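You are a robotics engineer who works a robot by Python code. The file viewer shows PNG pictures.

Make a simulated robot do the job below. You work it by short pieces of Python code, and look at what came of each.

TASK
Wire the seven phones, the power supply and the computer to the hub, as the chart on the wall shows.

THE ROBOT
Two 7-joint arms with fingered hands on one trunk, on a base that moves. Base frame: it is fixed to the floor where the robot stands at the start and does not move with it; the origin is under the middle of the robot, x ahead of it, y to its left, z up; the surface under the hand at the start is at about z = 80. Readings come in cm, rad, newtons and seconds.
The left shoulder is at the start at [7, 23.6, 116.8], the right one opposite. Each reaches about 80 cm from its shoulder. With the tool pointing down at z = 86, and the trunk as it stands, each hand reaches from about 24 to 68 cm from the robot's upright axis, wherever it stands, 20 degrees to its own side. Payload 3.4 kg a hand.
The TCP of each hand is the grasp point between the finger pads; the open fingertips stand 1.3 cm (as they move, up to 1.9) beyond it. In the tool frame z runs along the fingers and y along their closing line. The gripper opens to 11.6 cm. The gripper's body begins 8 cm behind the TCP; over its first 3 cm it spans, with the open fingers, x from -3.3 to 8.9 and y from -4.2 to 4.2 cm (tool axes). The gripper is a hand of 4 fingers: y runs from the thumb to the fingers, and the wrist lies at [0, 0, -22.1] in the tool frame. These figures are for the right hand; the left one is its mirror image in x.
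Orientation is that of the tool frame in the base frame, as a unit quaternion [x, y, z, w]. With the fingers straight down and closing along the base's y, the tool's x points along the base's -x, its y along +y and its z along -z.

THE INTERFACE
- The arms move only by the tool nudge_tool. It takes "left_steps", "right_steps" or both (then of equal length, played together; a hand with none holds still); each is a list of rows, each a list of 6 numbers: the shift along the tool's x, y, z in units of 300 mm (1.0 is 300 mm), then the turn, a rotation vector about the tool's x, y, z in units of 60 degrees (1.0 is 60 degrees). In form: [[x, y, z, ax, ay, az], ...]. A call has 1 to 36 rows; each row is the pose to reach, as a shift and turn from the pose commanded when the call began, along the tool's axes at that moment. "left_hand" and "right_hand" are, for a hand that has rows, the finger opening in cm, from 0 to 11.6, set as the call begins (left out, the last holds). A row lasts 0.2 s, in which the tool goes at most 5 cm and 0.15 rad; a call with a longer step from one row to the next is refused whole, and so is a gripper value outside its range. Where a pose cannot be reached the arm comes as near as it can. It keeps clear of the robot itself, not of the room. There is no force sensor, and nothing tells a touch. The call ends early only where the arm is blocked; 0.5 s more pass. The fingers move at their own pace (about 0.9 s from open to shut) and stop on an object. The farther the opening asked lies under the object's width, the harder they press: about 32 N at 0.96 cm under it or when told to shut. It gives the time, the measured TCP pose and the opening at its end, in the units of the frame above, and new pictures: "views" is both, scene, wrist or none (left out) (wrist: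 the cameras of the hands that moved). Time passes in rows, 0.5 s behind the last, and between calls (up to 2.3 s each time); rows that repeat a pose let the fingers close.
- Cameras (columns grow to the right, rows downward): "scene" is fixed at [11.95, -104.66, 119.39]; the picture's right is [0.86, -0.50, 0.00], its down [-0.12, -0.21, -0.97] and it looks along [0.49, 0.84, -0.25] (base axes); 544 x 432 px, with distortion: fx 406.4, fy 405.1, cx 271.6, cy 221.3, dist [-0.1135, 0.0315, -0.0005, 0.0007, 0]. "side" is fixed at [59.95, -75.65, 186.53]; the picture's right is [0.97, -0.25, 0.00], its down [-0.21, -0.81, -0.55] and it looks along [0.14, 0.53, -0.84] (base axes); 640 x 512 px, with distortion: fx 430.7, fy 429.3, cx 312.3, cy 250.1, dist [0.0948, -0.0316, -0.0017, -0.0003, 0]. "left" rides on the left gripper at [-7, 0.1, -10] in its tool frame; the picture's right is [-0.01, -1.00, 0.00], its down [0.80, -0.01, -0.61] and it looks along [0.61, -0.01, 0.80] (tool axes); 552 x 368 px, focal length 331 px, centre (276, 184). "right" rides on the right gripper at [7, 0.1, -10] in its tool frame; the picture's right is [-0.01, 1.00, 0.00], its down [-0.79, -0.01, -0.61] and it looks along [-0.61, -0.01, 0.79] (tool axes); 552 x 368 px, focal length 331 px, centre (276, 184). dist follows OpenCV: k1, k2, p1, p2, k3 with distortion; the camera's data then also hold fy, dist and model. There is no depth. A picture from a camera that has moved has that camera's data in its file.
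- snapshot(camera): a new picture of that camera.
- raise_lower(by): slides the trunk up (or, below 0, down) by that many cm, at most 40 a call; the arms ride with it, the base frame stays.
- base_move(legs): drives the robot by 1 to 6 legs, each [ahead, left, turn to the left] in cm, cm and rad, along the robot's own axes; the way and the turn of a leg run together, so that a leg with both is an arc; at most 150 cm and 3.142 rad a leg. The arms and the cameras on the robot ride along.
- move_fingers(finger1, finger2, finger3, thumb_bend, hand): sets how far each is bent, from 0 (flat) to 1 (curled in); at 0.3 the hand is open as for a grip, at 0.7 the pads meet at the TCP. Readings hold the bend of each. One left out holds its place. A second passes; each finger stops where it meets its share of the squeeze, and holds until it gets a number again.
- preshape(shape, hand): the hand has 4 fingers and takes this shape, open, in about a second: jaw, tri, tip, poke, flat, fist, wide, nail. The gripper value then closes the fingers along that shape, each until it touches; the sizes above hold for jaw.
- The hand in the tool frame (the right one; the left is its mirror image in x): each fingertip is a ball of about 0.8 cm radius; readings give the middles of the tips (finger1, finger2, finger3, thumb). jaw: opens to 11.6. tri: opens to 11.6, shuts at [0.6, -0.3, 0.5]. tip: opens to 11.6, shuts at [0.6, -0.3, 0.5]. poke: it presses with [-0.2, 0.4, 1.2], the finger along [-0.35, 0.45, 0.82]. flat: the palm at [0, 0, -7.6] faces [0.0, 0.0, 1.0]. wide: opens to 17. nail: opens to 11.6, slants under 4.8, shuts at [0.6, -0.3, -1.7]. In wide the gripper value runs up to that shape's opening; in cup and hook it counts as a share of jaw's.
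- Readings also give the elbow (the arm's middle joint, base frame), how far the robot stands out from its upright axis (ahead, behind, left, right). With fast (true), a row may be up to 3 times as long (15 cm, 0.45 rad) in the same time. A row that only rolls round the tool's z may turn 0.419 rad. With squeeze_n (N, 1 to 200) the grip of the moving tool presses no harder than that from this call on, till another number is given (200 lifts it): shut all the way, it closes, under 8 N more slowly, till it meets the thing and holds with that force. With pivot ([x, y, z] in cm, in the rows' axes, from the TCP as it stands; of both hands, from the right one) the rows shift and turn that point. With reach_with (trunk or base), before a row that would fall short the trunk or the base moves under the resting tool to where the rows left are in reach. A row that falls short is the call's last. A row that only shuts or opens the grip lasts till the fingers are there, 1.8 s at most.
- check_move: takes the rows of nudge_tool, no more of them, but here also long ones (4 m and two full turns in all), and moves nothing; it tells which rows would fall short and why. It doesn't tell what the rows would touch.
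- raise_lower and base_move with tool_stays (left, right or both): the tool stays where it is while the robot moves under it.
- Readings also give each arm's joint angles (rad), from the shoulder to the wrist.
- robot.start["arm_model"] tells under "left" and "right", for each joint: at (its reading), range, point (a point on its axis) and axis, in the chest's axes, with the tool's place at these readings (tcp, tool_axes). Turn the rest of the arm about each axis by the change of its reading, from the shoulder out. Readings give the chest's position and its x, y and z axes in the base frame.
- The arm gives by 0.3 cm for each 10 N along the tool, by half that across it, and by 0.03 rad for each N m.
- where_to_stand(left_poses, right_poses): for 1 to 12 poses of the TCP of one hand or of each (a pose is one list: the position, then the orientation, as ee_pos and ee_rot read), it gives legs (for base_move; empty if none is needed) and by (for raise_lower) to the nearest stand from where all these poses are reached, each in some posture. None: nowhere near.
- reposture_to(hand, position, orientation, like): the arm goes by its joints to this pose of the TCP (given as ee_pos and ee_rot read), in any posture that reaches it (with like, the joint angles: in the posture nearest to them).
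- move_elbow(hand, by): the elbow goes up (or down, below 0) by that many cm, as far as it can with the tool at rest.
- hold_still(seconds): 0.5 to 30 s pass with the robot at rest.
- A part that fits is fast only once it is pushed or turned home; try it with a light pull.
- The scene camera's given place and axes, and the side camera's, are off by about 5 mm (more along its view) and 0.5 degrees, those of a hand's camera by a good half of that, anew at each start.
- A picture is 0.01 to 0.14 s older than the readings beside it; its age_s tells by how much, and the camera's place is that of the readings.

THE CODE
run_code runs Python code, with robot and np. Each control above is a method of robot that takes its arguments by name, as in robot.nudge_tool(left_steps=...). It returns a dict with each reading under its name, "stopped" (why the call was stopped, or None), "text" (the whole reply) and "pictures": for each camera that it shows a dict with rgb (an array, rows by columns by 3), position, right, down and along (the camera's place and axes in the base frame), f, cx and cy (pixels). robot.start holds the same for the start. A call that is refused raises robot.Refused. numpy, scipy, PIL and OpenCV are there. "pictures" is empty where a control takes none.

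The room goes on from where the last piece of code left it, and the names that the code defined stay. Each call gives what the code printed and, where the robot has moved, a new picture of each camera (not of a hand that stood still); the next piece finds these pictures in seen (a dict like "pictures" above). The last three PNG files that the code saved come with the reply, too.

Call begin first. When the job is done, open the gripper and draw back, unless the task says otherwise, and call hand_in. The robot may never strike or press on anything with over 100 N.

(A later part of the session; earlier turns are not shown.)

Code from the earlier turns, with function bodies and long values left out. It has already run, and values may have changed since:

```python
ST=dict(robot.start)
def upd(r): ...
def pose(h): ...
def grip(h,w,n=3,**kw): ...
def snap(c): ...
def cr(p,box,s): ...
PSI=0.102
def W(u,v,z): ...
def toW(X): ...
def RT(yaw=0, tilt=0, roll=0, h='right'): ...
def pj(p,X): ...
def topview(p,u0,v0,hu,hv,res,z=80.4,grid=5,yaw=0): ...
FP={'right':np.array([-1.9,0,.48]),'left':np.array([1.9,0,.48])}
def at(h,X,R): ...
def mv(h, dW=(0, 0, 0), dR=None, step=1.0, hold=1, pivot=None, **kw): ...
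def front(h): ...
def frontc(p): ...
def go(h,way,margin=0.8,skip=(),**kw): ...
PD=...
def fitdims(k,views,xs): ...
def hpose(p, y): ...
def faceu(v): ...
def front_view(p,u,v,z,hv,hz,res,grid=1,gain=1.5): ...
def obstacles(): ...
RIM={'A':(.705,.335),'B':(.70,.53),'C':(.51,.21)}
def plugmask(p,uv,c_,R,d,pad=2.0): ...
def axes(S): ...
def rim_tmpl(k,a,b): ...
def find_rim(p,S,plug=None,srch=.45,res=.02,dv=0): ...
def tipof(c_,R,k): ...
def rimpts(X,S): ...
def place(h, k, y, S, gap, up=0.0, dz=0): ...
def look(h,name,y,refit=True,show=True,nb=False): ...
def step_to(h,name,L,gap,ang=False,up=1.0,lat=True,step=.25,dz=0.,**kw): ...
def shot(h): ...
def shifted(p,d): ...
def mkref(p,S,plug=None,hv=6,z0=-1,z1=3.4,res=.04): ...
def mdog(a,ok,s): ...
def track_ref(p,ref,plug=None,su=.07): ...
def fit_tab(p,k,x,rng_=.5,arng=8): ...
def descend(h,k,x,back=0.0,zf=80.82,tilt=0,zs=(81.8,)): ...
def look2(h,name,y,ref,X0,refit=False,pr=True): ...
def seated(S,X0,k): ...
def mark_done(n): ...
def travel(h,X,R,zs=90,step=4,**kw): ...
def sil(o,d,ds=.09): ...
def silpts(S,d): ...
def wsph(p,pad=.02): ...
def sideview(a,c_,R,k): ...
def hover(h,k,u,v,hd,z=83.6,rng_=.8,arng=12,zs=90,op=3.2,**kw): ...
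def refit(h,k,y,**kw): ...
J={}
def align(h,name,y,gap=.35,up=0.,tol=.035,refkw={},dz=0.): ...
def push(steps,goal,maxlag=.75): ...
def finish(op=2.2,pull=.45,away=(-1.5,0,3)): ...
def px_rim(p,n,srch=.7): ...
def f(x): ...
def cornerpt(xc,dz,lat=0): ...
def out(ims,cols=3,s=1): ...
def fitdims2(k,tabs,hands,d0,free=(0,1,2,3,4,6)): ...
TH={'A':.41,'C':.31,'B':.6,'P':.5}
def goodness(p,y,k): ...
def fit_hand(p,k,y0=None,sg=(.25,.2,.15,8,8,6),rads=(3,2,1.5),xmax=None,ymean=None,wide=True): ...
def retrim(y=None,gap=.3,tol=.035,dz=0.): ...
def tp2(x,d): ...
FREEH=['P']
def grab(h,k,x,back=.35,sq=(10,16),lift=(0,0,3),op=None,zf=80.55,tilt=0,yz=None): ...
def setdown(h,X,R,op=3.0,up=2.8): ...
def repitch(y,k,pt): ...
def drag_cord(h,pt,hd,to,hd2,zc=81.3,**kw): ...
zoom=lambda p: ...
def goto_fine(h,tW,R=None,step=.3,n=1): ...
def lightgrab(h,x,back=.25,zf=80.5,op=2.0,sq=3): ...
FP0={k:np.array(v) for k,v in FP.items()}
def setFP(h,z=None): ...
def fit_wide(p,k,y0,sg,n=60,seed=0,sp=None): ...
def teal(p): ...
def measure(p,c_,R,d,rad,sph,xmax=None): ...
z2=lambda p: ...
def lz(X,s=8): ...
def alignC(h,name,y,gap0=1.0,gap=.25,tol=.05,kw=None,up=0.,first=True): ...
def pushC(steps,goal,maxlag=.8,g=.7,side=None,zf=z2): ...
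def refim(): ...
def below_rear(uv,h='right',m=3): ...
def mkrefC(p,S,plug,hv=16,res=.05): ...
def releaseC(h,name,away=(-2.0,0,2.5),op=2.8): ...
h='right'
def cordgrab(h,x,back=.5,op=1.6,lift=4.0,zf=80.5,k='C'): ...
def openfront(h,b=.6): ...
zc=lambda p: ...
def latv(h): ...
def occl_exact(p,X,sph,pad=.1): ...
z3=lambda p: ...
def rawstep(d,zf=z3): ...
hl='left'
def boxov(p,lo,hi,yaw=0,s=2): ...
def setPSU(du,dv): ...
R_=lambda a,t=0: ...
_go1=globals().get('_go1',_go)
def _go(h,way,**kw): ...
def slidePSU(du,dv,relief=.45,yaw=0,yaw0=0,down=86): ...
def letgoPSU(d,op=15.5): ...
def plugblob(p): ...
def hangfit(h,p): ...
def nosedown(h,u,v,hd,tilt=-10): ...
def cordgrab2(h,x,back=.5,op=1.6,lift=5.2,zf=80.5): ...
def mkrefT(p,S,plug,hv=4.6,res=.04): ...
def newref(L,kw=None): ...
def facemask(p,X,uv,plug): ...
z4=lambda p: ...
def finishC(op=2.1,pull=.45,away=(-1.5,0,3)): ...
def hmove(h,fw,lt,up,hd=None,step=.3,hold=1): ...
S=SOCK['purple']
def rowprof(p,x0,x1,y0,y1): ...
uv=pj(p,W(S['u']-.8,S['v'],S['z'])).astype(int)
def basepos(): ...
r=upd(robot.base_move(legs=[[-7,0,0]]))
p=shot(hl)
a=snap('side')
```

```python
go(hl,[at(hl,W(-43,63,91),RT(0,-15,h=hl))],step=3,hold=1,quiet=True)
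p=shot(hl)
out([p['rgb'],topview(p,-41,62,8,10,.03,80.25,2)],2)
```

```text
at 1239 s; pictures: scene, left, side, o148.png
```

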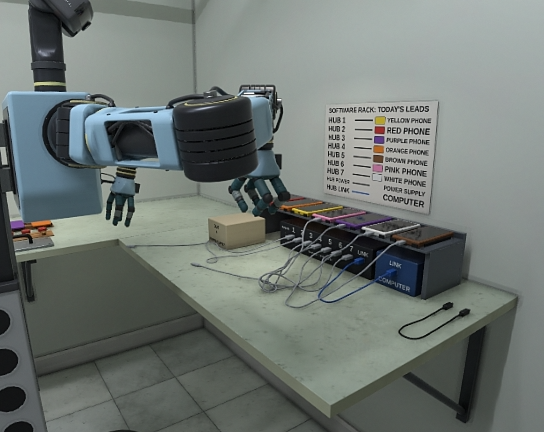

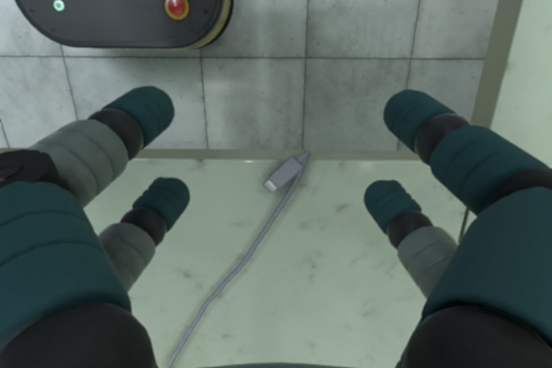

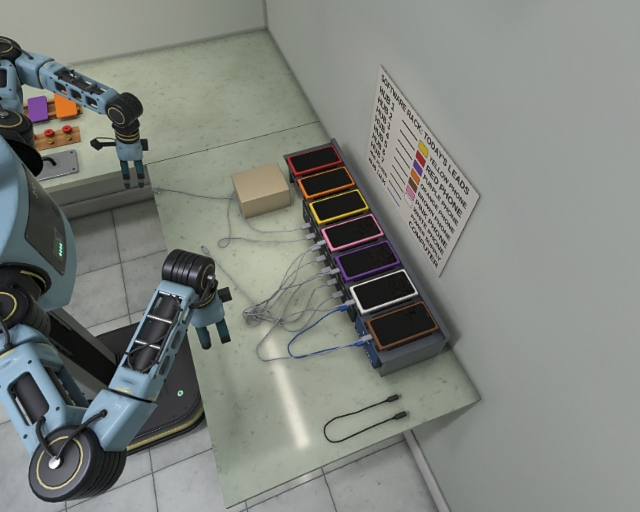

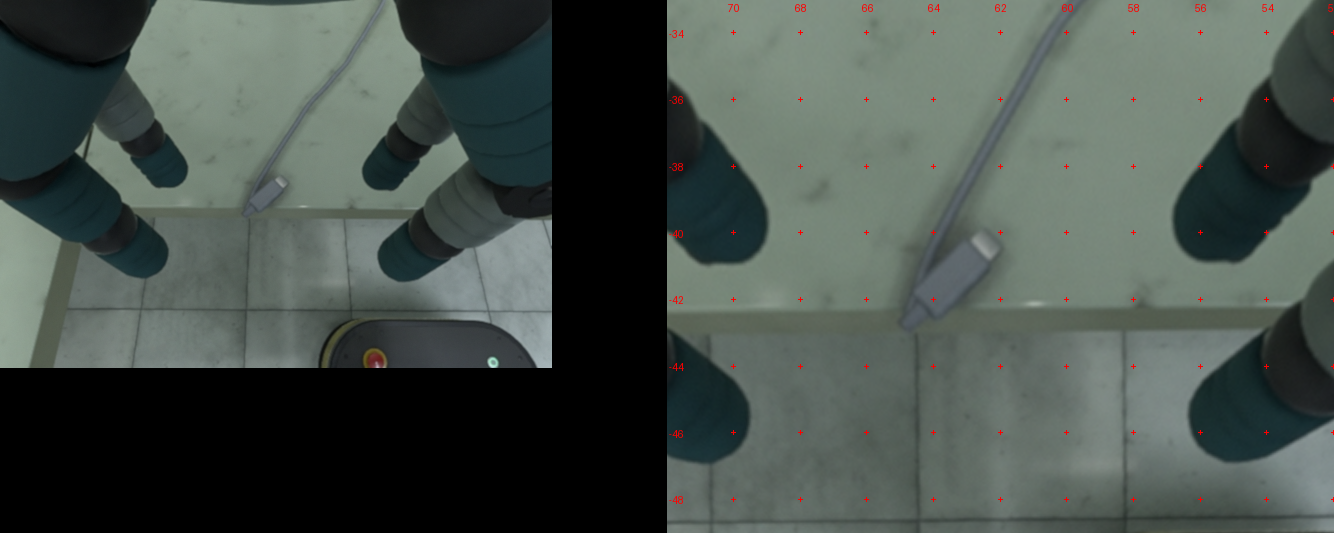

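```python
go(h,[at(h,W(-28,-14,104),RT(0,0,h=h))],step=4,quiet=True)
way=[at(hl,W(-34.3,60.4,83),RT(-30,0,h=hl)),at(hl,W(-34.3,60.4,90),RT(-30,0,h=hl)),at(hl,W(-36,45,90),RT(20,0,h=hl)),at(hl,W(-34,26,88),RT(70,0,h=hl)),at(hl,W(-34,24,82),RT(70,0,h=hl))]
_go1(hl,way,check=True)
```

```text
every row is in reach
left fingertips at the last pose, as now bent (base frame): [[49.4, -17.6, 79.9], [50.3, -13.9, 79.9], [42.0, -11.8, 79.9], [41.0, -15.5, 79.9]]
at 1240 s; pictures: scene, right, side
```

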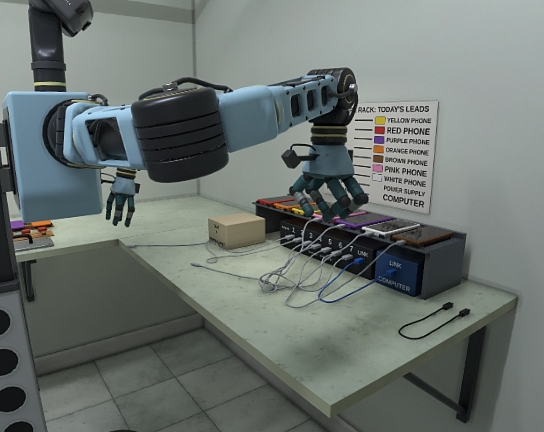

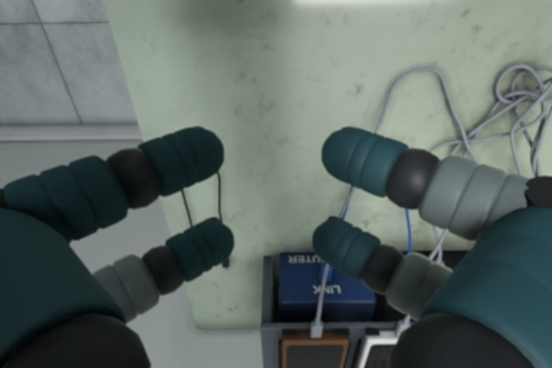

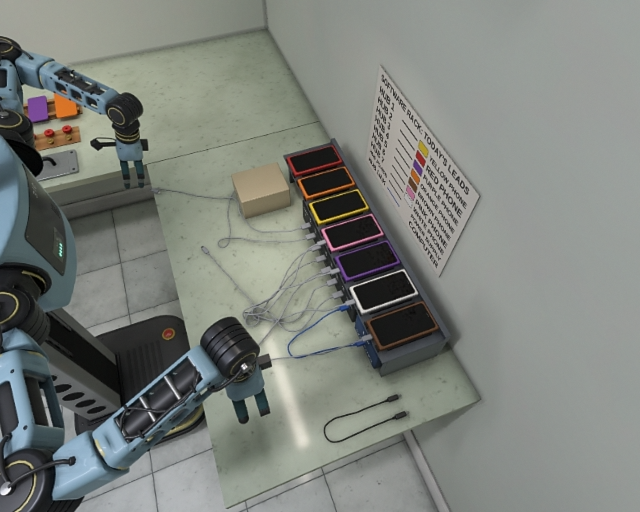

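```python
grip(hl,1.6,4)
go(hl,[at(hl,W(-34.3,60.4,86),RT(-30,0,h=hl)),at(hl,W(-34.3,60.4,82.8),RT(-30,0,h=hl))],step=2,hold=1,quiet=True)
p=shot(hl);ims=[p['rgb'],topview(p,-35.5,61,4,4,.02,80.2,1)]
print(frontc(p),front(hl))
out(ims,2)
```

```text
[-34.208  60.51   82.786] [-34.192  60.35   82.719]
at 1244 s; pictures: scene, left, side, o149.png
```

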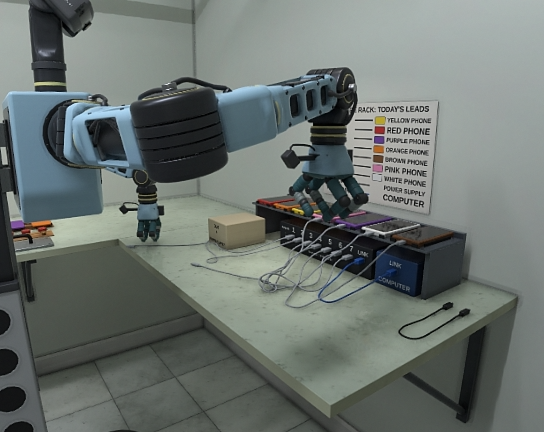

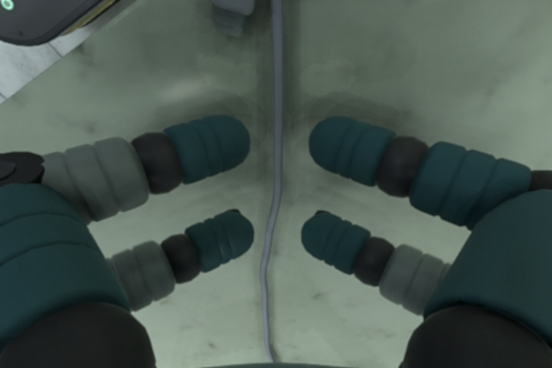

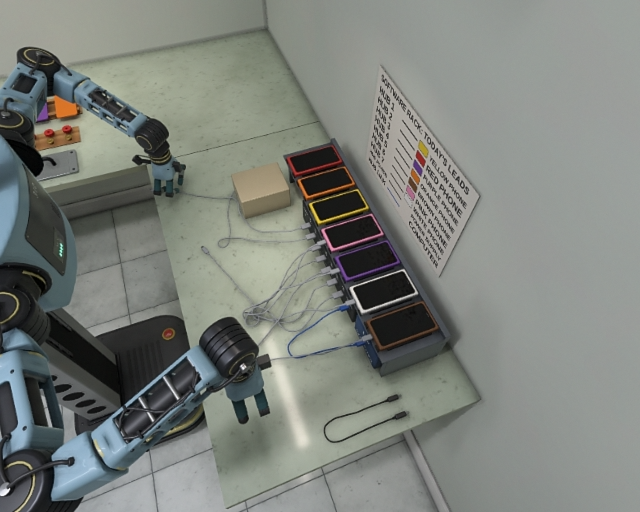

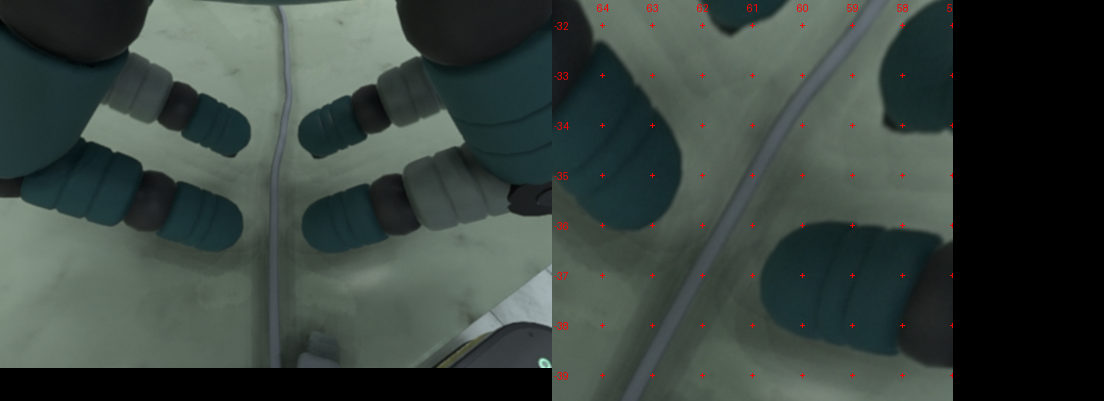

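```python
d=np.array([-34.2,60.5,80.62])-(frontc(p)+front(hl))/2;mv(hl,d,step=.8,hold=1)
grip(hl,0,5,squeeze_n=8);print(ST[hl+'_fingertips'])
mv(hl,(1.0,-.6,2),step=.6,hold=0);ims=[shot(hl)['rgb']]
mv(hl,(3,-3,7),step=1.5,hold=2);ims.append(shot(hl)['rgb'])
a=snap('side');b=snap('scene')
out(ims+[cr(a,(120,130,260,240),4),cr(b,(100,170,240,280),4)],2)
```

```text
[[-1.9, 0.81, -1.58], [1.91, 0.61, -1.52], [1.87, -0.59, -1.59], [-1.91, -0.39, -1.59]]
at 1251 s; pictures: scene, left, side, o150.png
```

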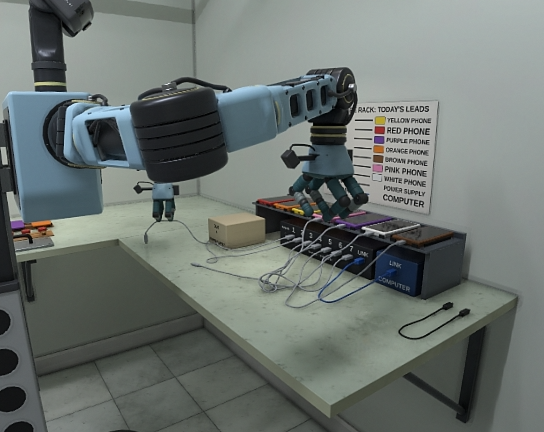

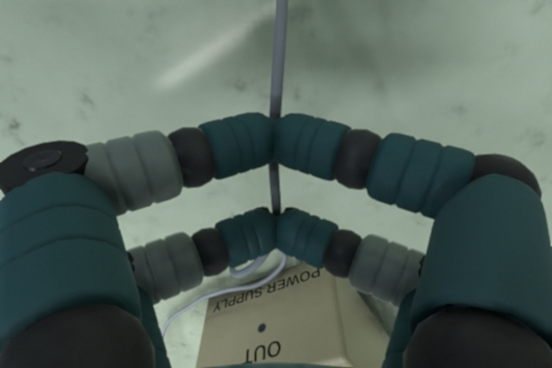

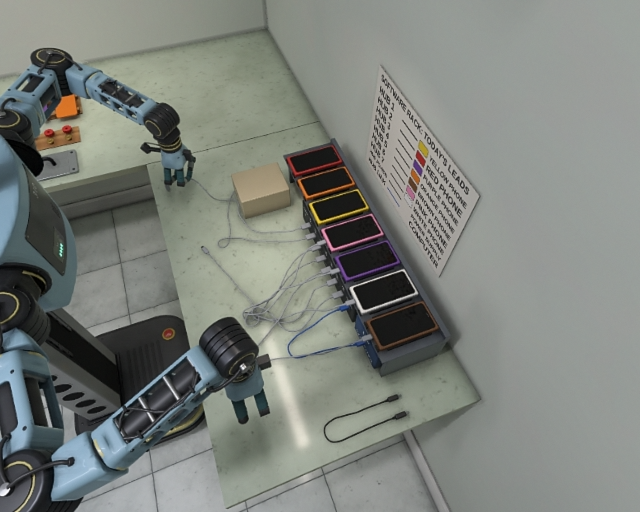

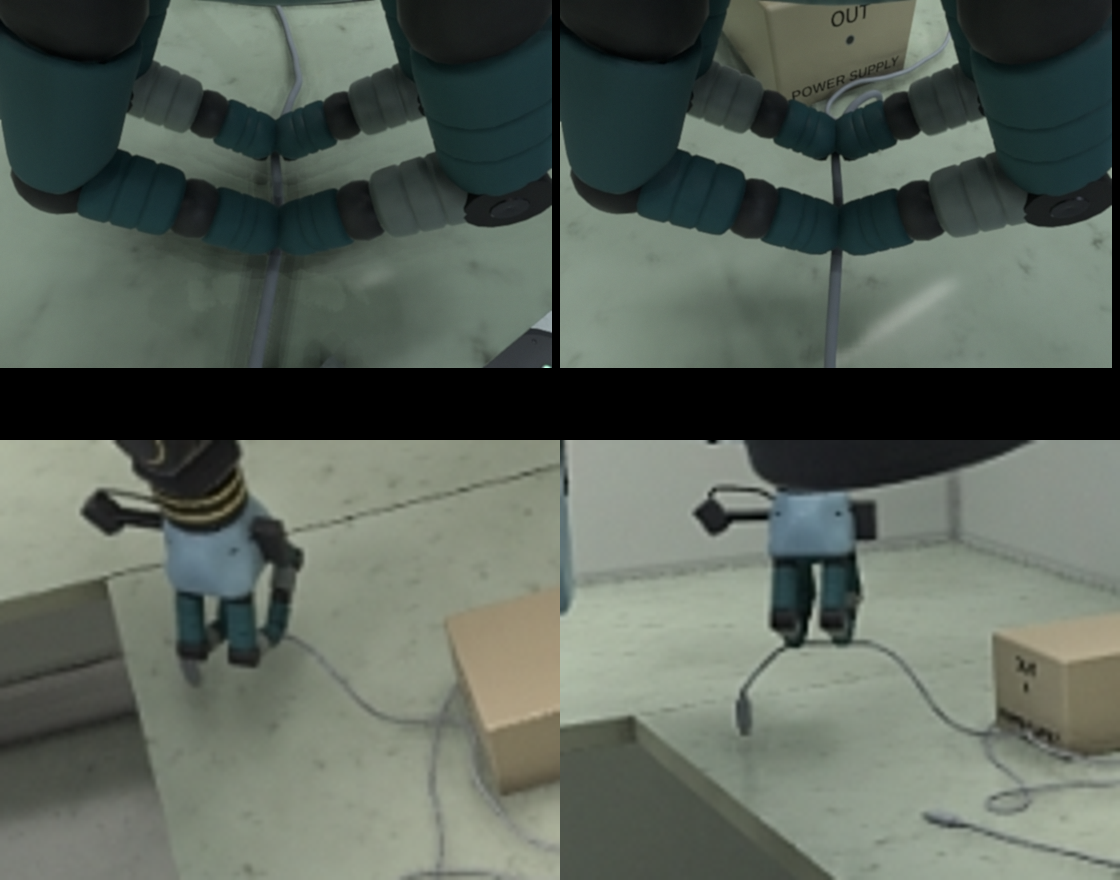

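```python
way=[at(hl,W(-35,45,90),RT(10,0,h=hl)),at(hl,W(-35,28,89.5),RT(45,0,h=hl)),at(hl,W(-33,14,89),RT(55,0,h=hl))]
_go1(hl,way,check=True)
go(hl,way,step=2,hold=2,quiet=True)
a=snap('side');b=snap('scene');p=shot(hl)
out([p['rgb'],topview(a,-22,30,22,30,.07,80.25,5),cr(b,(150,180,350,330),3)],3)
```

```text
every row is in reach
left fingertips at the last pose, as now bent (base frame): [[46.8, -26.3, 89.2], [48.5, -22.9, 89.2], [47.5, -22.3, 89.2], [45.8, -25.7, 89.2]]
at 1257 s; pictures: scene, left, side, o151.png
```

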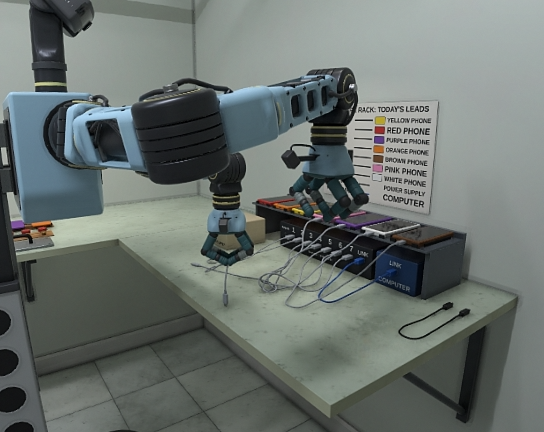

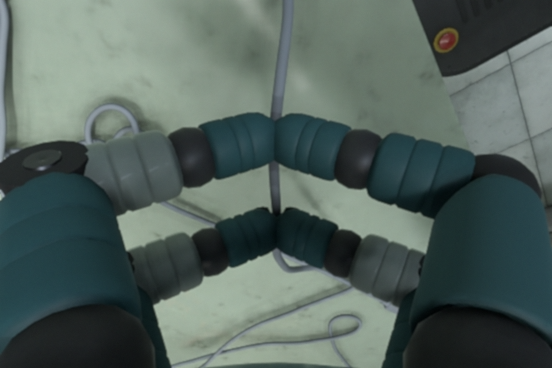

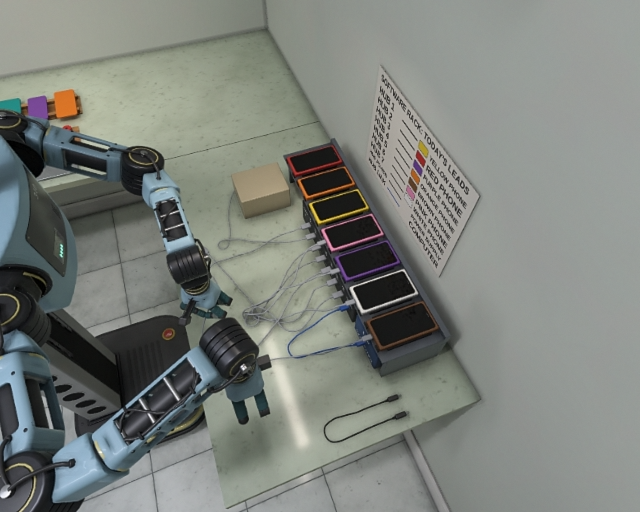

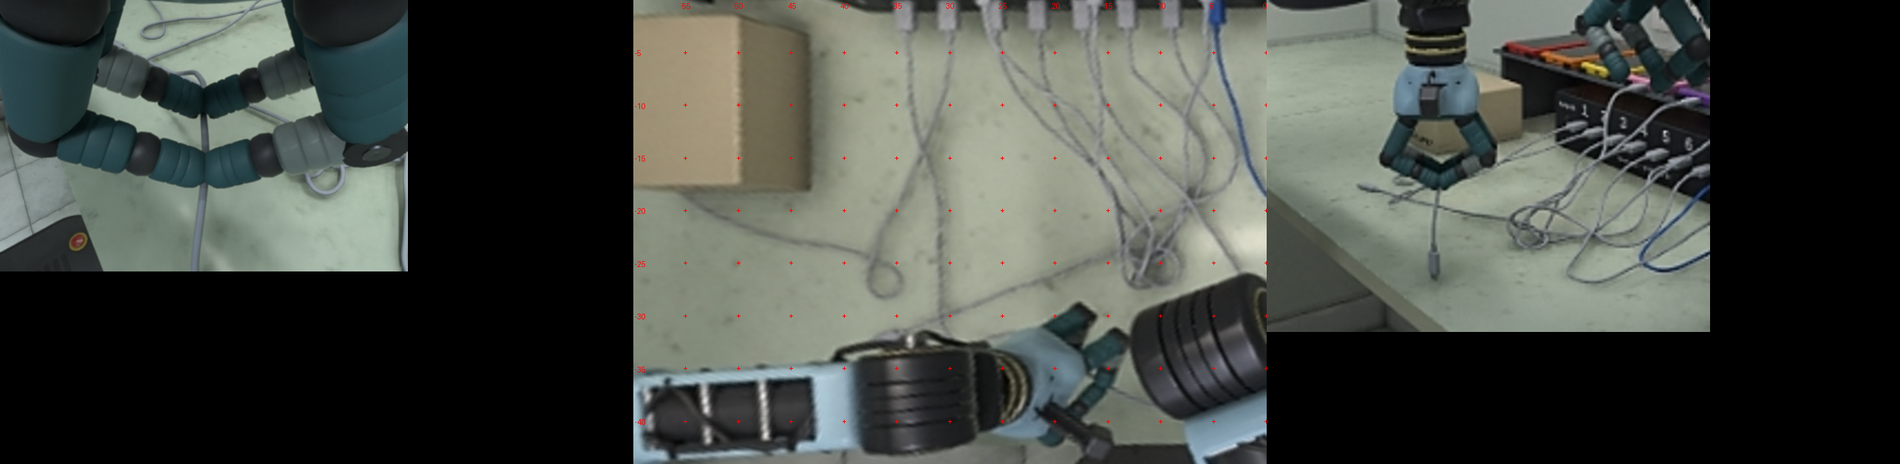

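```python
Rl=RT(80,0,h=hl)
way=[at(hl,W(-34,10,88.5),Rl),at(hl,W(-34,10,87),Rl),at(hl,W(-33.7,12,85.8),Rl),at(hl,W(-33.4,14,84),Rl),at(hl,W(-33.2,15.5,82.3),Rl),at(hl,W(-33.1,16,81.2),Rl)]
_go1(hl,way,check=True)
go(hl,way,step=1.0,hold=1,quiet=True,skip=('table',))
b=snap('scene');ims=[cr(b,(170,230,290,330),4)]
grip(hl,2.6,4,squeeze_n=32);mv(hl,(0,0,4),step=1.5)
go(hl,[at(hl,W(-35,22,96),RT(40,0,h=hl)),at(hl,W(-32,55,102),RT(0,0,h=hl))],step=3,hold=1,quiet=True)
a=snap('side')
out(ims+[topview(a,-22,22,22,30,.06,80.25,5)],2)
```

```text
left hand would fall short: row 1, 2, 3 (row 1: the arm would meet the robot's body; short by 2.1 cm and 0.209 rad; another posture of the arm reaches the last pose; with reach_with the robot looks for a place from which the rows are in reach)
left fingertips at the last pose, as now bent (base frame): [[48.5, -24.4, 81.1], [48.7, -20.6, 81.2], [47.5, -20.5, 81.1], [47.4, -24.3, 81.1]]
Traceback (most recent call last):
  File "code213", line 4, in <module>
    go(hl,way,step=1.0,hold=1,quiet=True,skip=('table',))
    ~~^^^^^^^^^^^^^^^^^^^^^^^^^^^^^^^^^^^^^^^^^^^^^^^^^^^
  File "code26", line 38, in go
    return _go(h,way,**kw)
  File "code159", line 7, in _go
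    if e>1.2 or (R.inv()*w[1]).magnitude()>.08: raise RuntimeError('fell short by %.1f: %s'%(e,r['text'][:300]))
                                                ^^^^^^^^^^^^^^^^^^^^^^^^^^^^^^^^^^^^^^^^^^^^^^^^^^^^^^^^^^^^^^^^
RuntimeError: fell short by 8.5: t: 1258.2
left_ee_pos: [47.18, -26.4, 87.16]
left_ee_rot: [0.801, 0.599, 0.002, 0.002]
left_gripper_width: 0.01
left_shape: nail
left_bend: [0.75, 0.76, 0.76, 0.58]
left_fingertips: [[-1.9, 0.81, -1.58], [1.91, 0.61, -1.52], [1.87, -0.59, -1.59], [-1.84, -0.4, -1.66]]
left_joint angles: [1.203, -0.3
at 1259 s; pictures: scene, left, side
```

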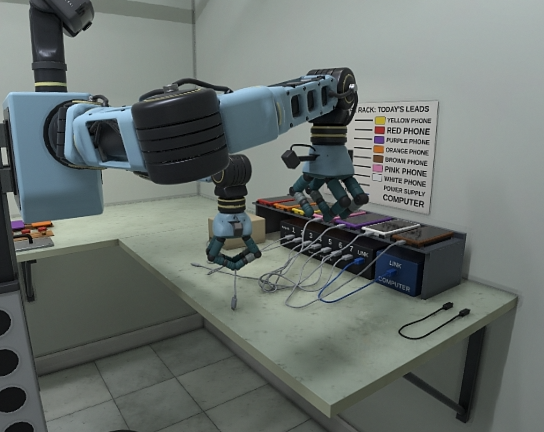

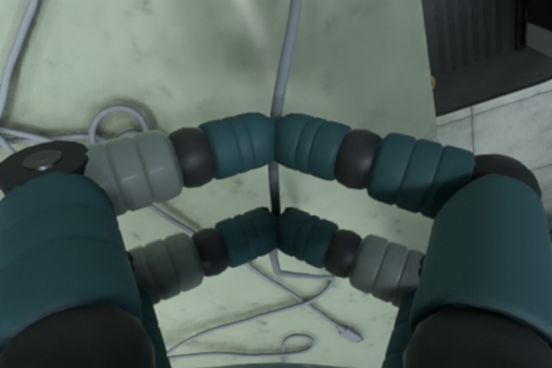

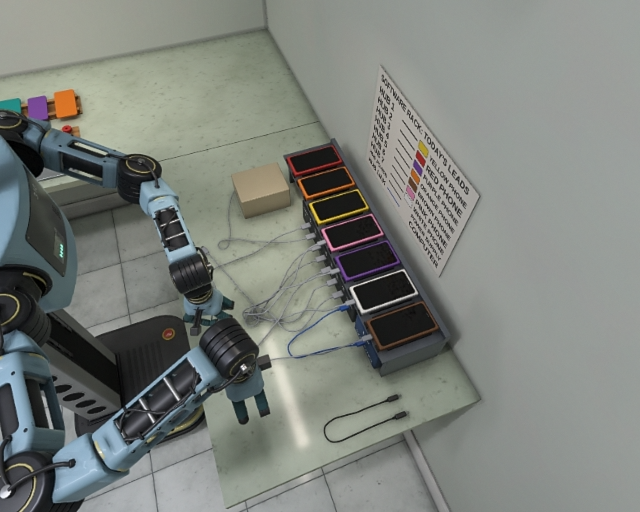

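```python
f0=front(hl);print(f0)
Rl=RT(68,0,h=hl);fw=np.array([np.cos(np.radians(80)),np.sin(np.radians(80))])
way=[at(hl,W(*(f0[:2]+s*fw),z),Rl) for s,z in((.3,87.3),(2,86),(4,84.2),(5.5,82.4),(6,81.2))]
_go1(hl,way,check=True)
go(hl,way,step=1.0,hold=1,quiet=True,skip=('table',))
b=snap('scene');ims=[cr(b,(170,230,290,330),4)]
grip(hl,2.6,4,squeeze_n=32);mv(hl,(0,0,4),step=1.5)
go(hl,[at(hl,W(-35,24,96),RT(40,0,h=hl)),at(hl,W(-32,55,102),RT(0,0,h=hl))],step=3,hold=1,quiet=True)
a=snap('side')
out(ims+[topview(a,-22,22,22,30,.06,80.25,5)],2)
```

```text
[-33.624  12.11   88.812]
every row is in reach
left fingertips at the last pose, as now bent (base frame): [[47.9, -22.4, 81.2], [48.9, -18.8, 81.2], [47.8, -18.4, 81.2], [46.9, -22.1, 81.2]]
at 1269 s; pictures: scene, left, side, o152.png
```

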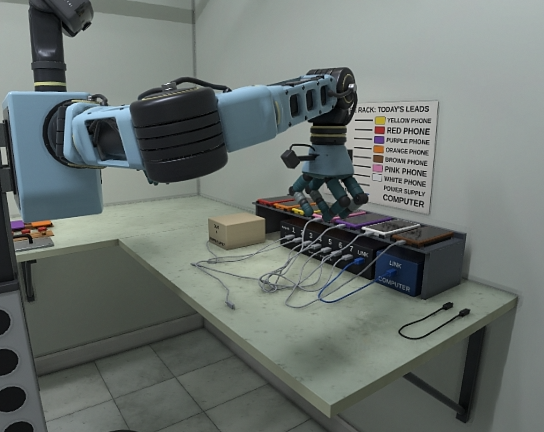

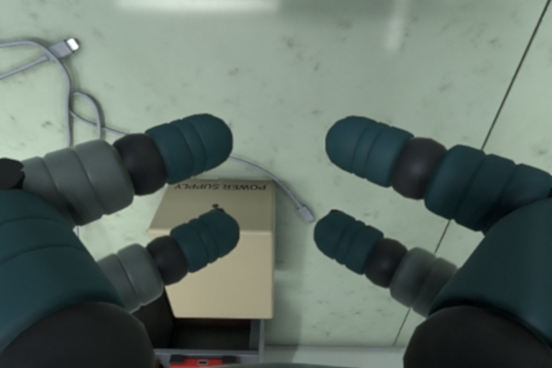

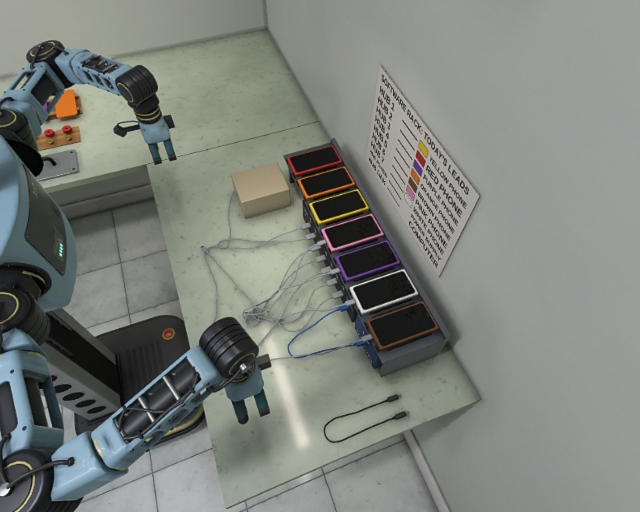

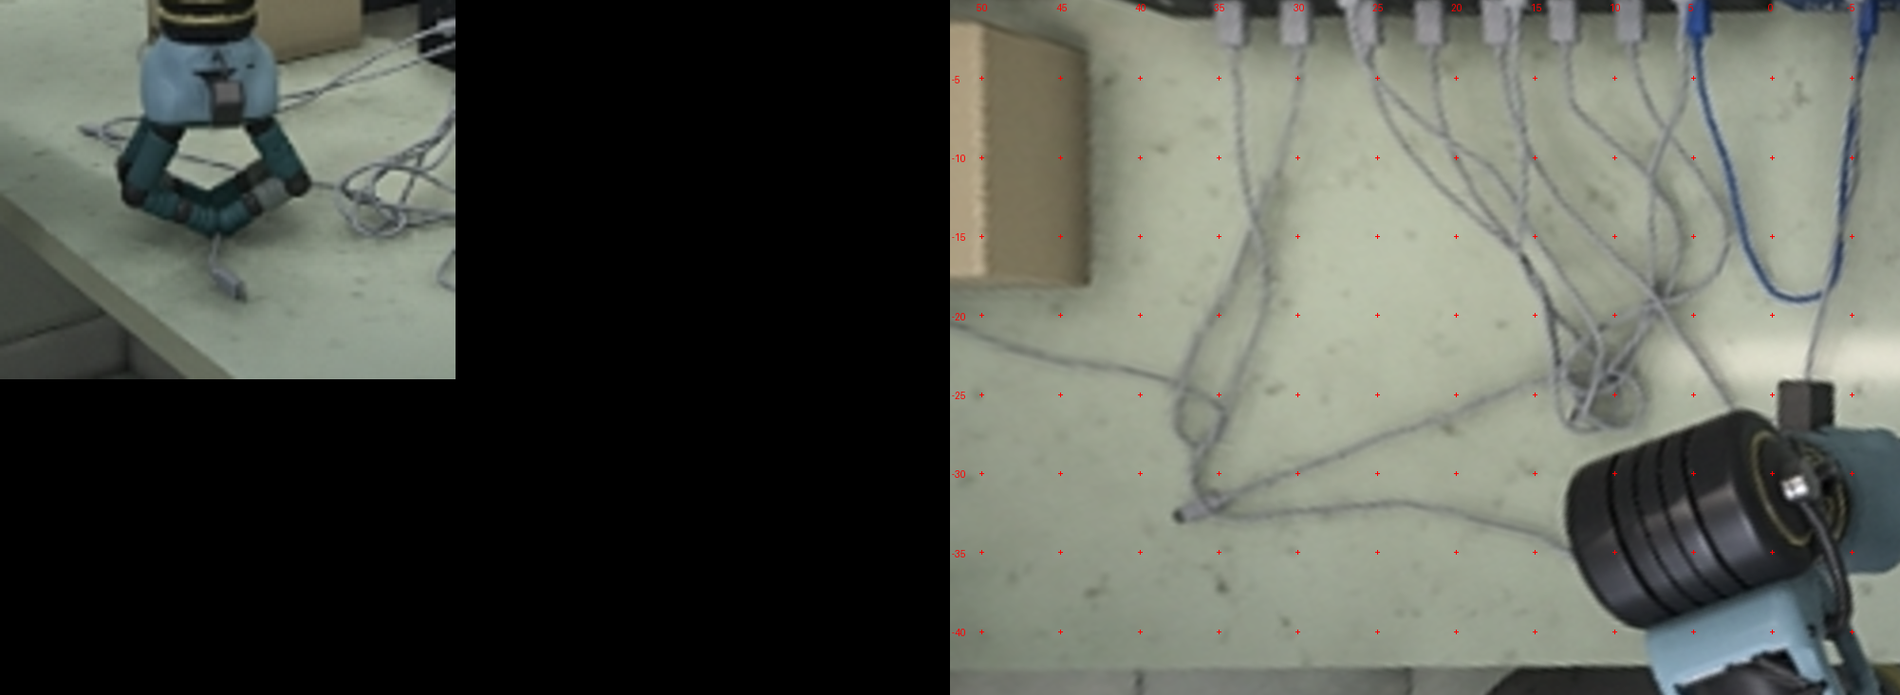

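```python
def base_uv():
    import re
    l=[l for l in ST['text'].split('\n') if l.startswith('robot x')][0];x,y_,t=eval(l.split(':')[1]);return toW(np.array([x,y_,80]))[:2].round(1),round(np.degrees(t-PSI),1)
r=upd(robot.base_move(legs=[[12,-17,0]]));print(r['stopped'],[l for l in r['text'].split('\n') if l.startswith('robot x')],toW(np.array(ST['chest position']) if 'chest position' in ST else np.zeros(3)))
print(list(ST.keys()))
grip(h,7,3,squeeze_n=32)
go(h,[at(h,W(-8,-25,93),RT(0,0,h=h))],step=3,hold=1,quiet=True)
p=shot(h)
out([p['rgb'],topview(p,-3,-23,9,8,.025,80.4,2)],2)
```

```text
None ['robot x, y, heading: [23.15, -26.66, 0.104]'] [-58.419  12.423 117.52 ]
['stopped', 'text', 't', 'left_ee_pos', 'left_ee_rot', 'left_gripper_width', 'left_shape', 'left_bend', 'left_fingertips', 'left_joint angles', 'left_elbow', 'right_ee_pos', 'right_ee_rot', 'right_gripper_width', 'right_shape', 'right_bend', 'right_fingertips', 'right_joint angles', 'right_elbow', 'trunk travel left (down, up)', 'robot x, y, heading', 'stands out', 'chest position', 'chest axes', 'pictures', 'arm_model', "right joints allow a turn about the tool's z of", "left joints allow a turn about the tool's z of", 'stopped in row 4 (left hand)', 'right hand out of reach, approached as far as the arm can', 'left hand out of reach, approached as far as the arm can']
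at 1275 s; pictures: scene, right, left, side, o153.png
```

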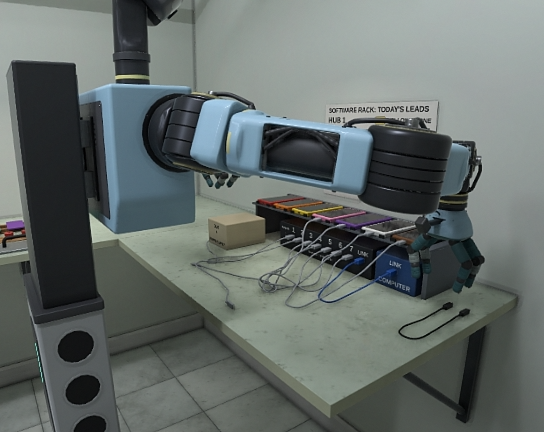

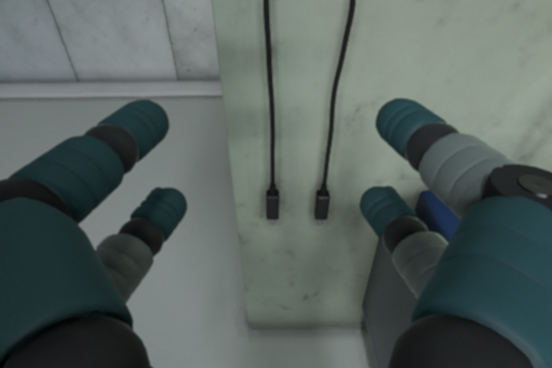

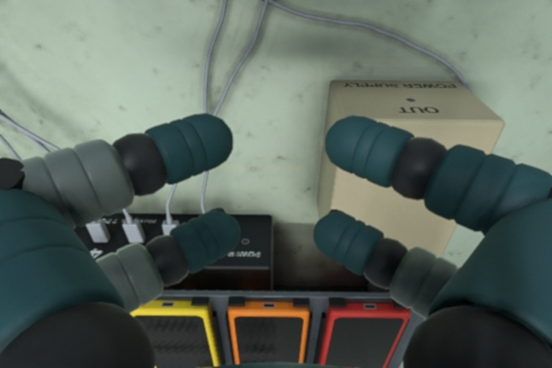

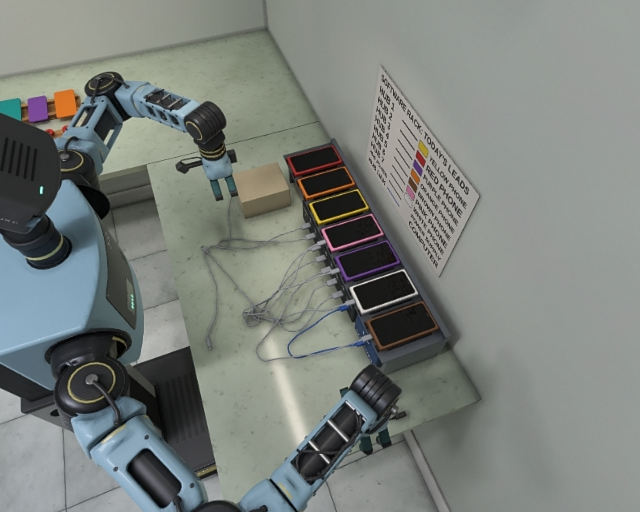

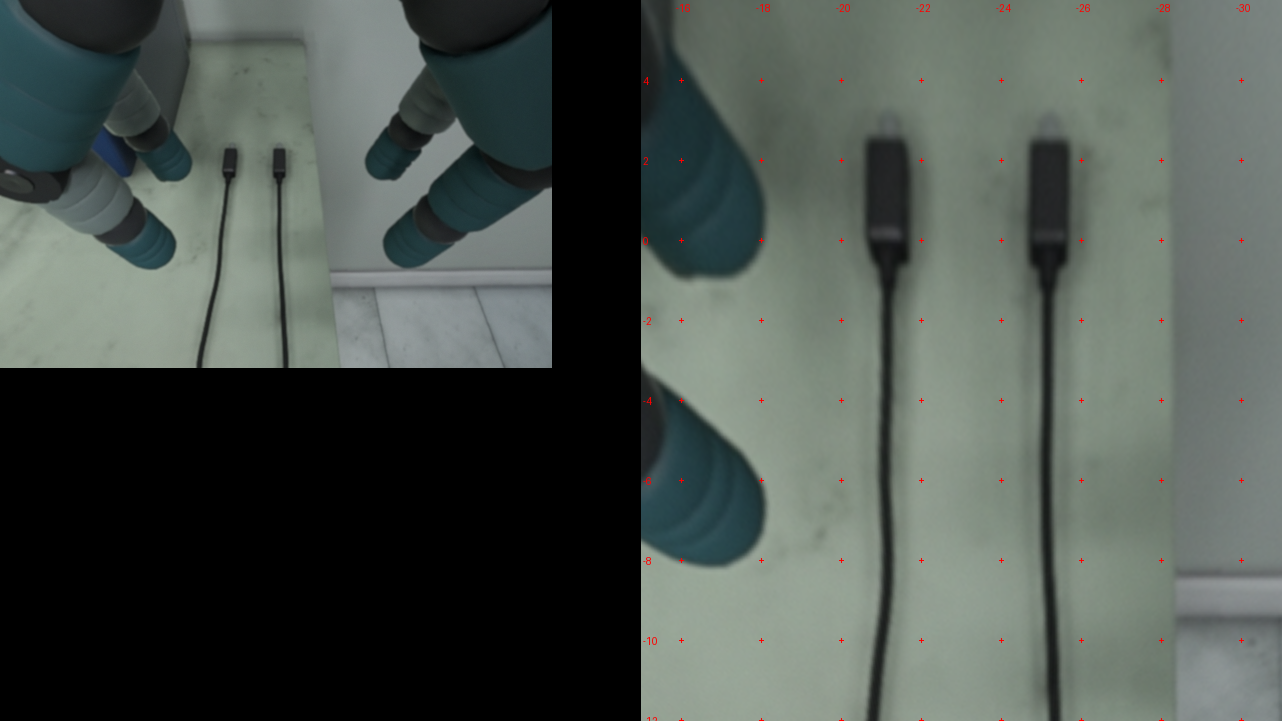

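```python
print(TH,FREEH,RIM)
grip(h,3.2,3)
views=[]
for (u,v,z,yaw,tl) in((-1.5,-25.2,85.5,0,-20),(0,-25.2,83.4,0,0),(-1,-26.5,84.5,40,0)):
    go(h,[at(h,W(u,v,z),RT(yaw,tl,h=h))],step=2,hold=1,quiet=True)
    views.append(shot(h))
def zp(p,X,half=55,s=4,g=1.6):
    uv=pj(p,X).astype(int);return (255*(cr(p,(uv[0]-half,uv[1]-half,uv[0]+half,uv[1]+half),s)/255.)**(1/g)).astype(np.uint8)
out([zp(q,W(1.1,-25.2,80.5),50,5) for q in views],3)
```

```text
{'A': 0.41, 'C': 0.31, 'B': 0.57, 'P': 0.5} ['P'] {'A': (0.705, 0.335), 'B': (0.7, 0.53), 'C': (0.52, 0.235)}
at 1282 s; pictures: scene, right, side, o154.png
```

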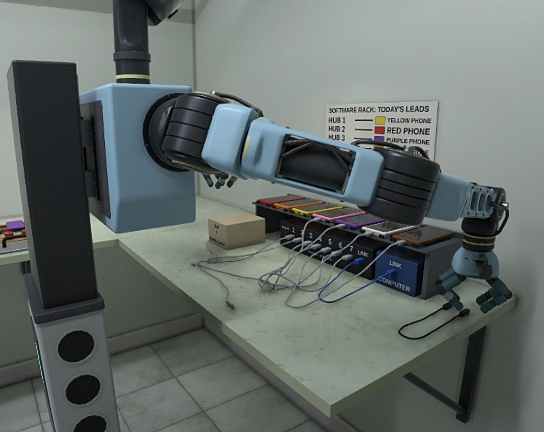

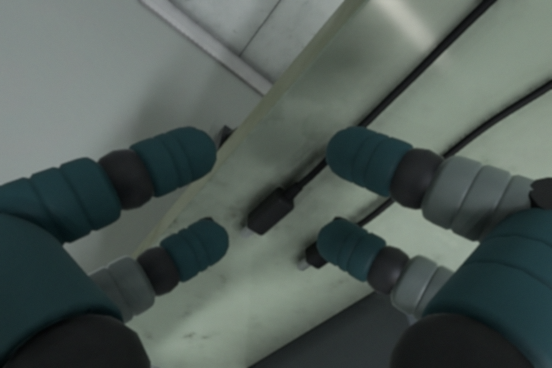

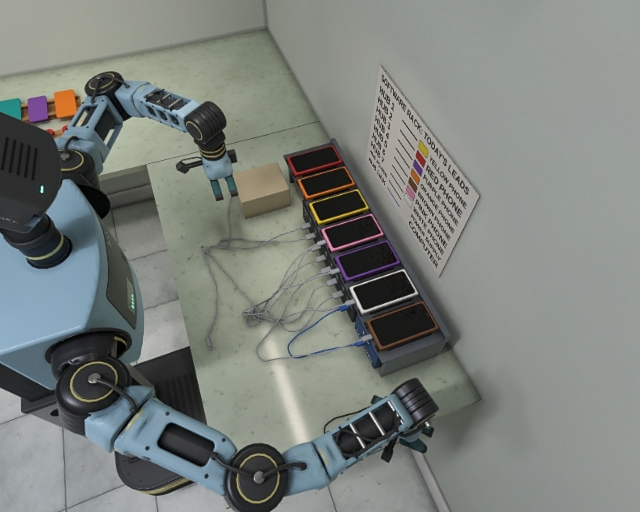

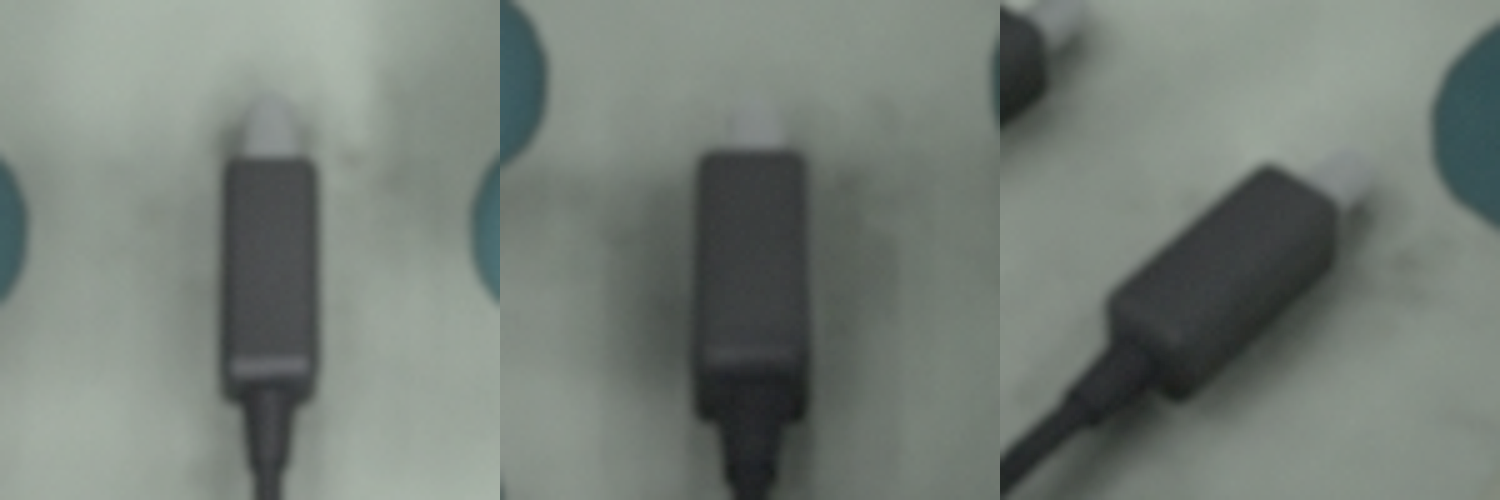

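```python
PD['P']=np.array([1.25,.5,.5,.95,.275,.275,.15,.2])
xs=[]
for q in views:
    x,m,s=fit_tab(q,'P',(.7,-25.2,0),.6,6);print(x.round(2),round(s,2));xs.append(x)
d,ims=fitdims2('P',list(zip(views,xs)),[],PD['P'],free=(0,1,2,3,6))
out(ims,3)
```

```text
[  0.76 -25.37  -1.11] 0.74
[  0.79 -25.19  -0.7 ] 0.55
[  0.61 -25.2   -0.7 ] 0.36
P [1.269 0.528 0.52  0.904 0.275 0.275 0.237 0.2  ] 
 []
at 1282 s; pictures: o155.png
```

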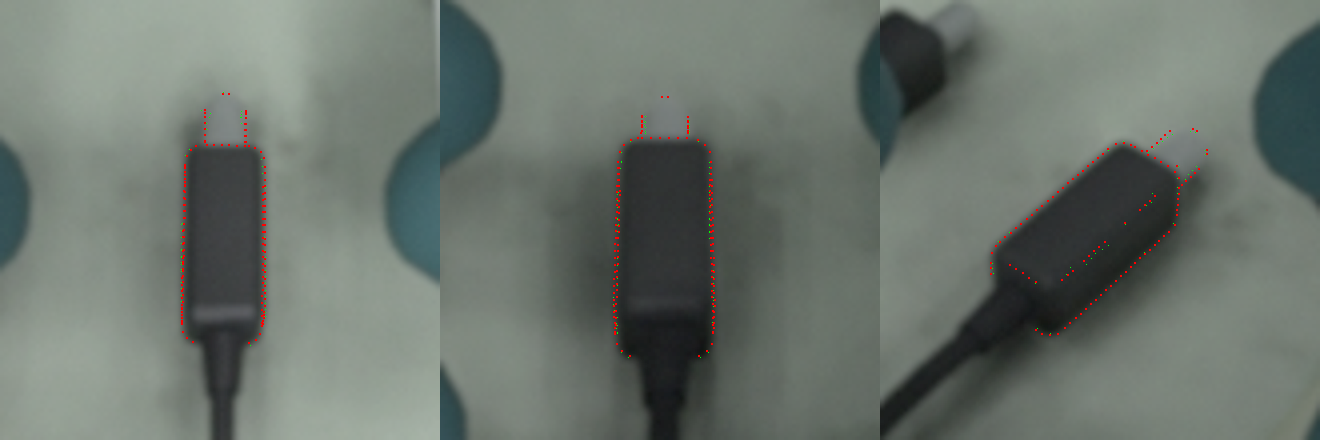

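```python
PD['P']=np.array([1.265,.52,.52,.9,.275,.275,.22,.2]);J['modeC']=J['modeT']=False;FP[h]=FP0[h].copy()
x,p,im=hover(h,'P',.75,-25.2,-.7,rng_=.4,arng=4,zs=84)
y,ims=grab(h,'P',x,back=.45,zf=80.5,sq=(10,16),lift=(0,0,3))
out([im]+ims,3)
```

```text
hover [  0.64 -25.12  -0.36] 0.35 147
 plug [  0.64 -25.11  -0.73] 0.36 153 move [ 0.35  0.01 -1.81] 0.2
 plug [  0.81 -25.14  -5.72] 0.7 71 move [-0.    0.05 -1.31] 5.2
 closed [ 0.6   0.01 -0.37 -1.01  0.79 -1.66] 0.42 80.78 80.69 [[1.93, 0.83, -1.85], [-1.88, 1.2, -1.81], [-1.89, -1.03, -1.82], [1.95, -0.52, -1.86]]
 held [ 0.49 -0.02 -0.31 -0.87 -2.99 -1.16] 0.42 [[1.95, 0.65, -1.78], [-1.96, 1.09, -1.81], [-1.95, -1.15, -1.99], [1.89, -0.39, -1.78]]
at 1291 s; pictures: scene, right, side, o156.png
```

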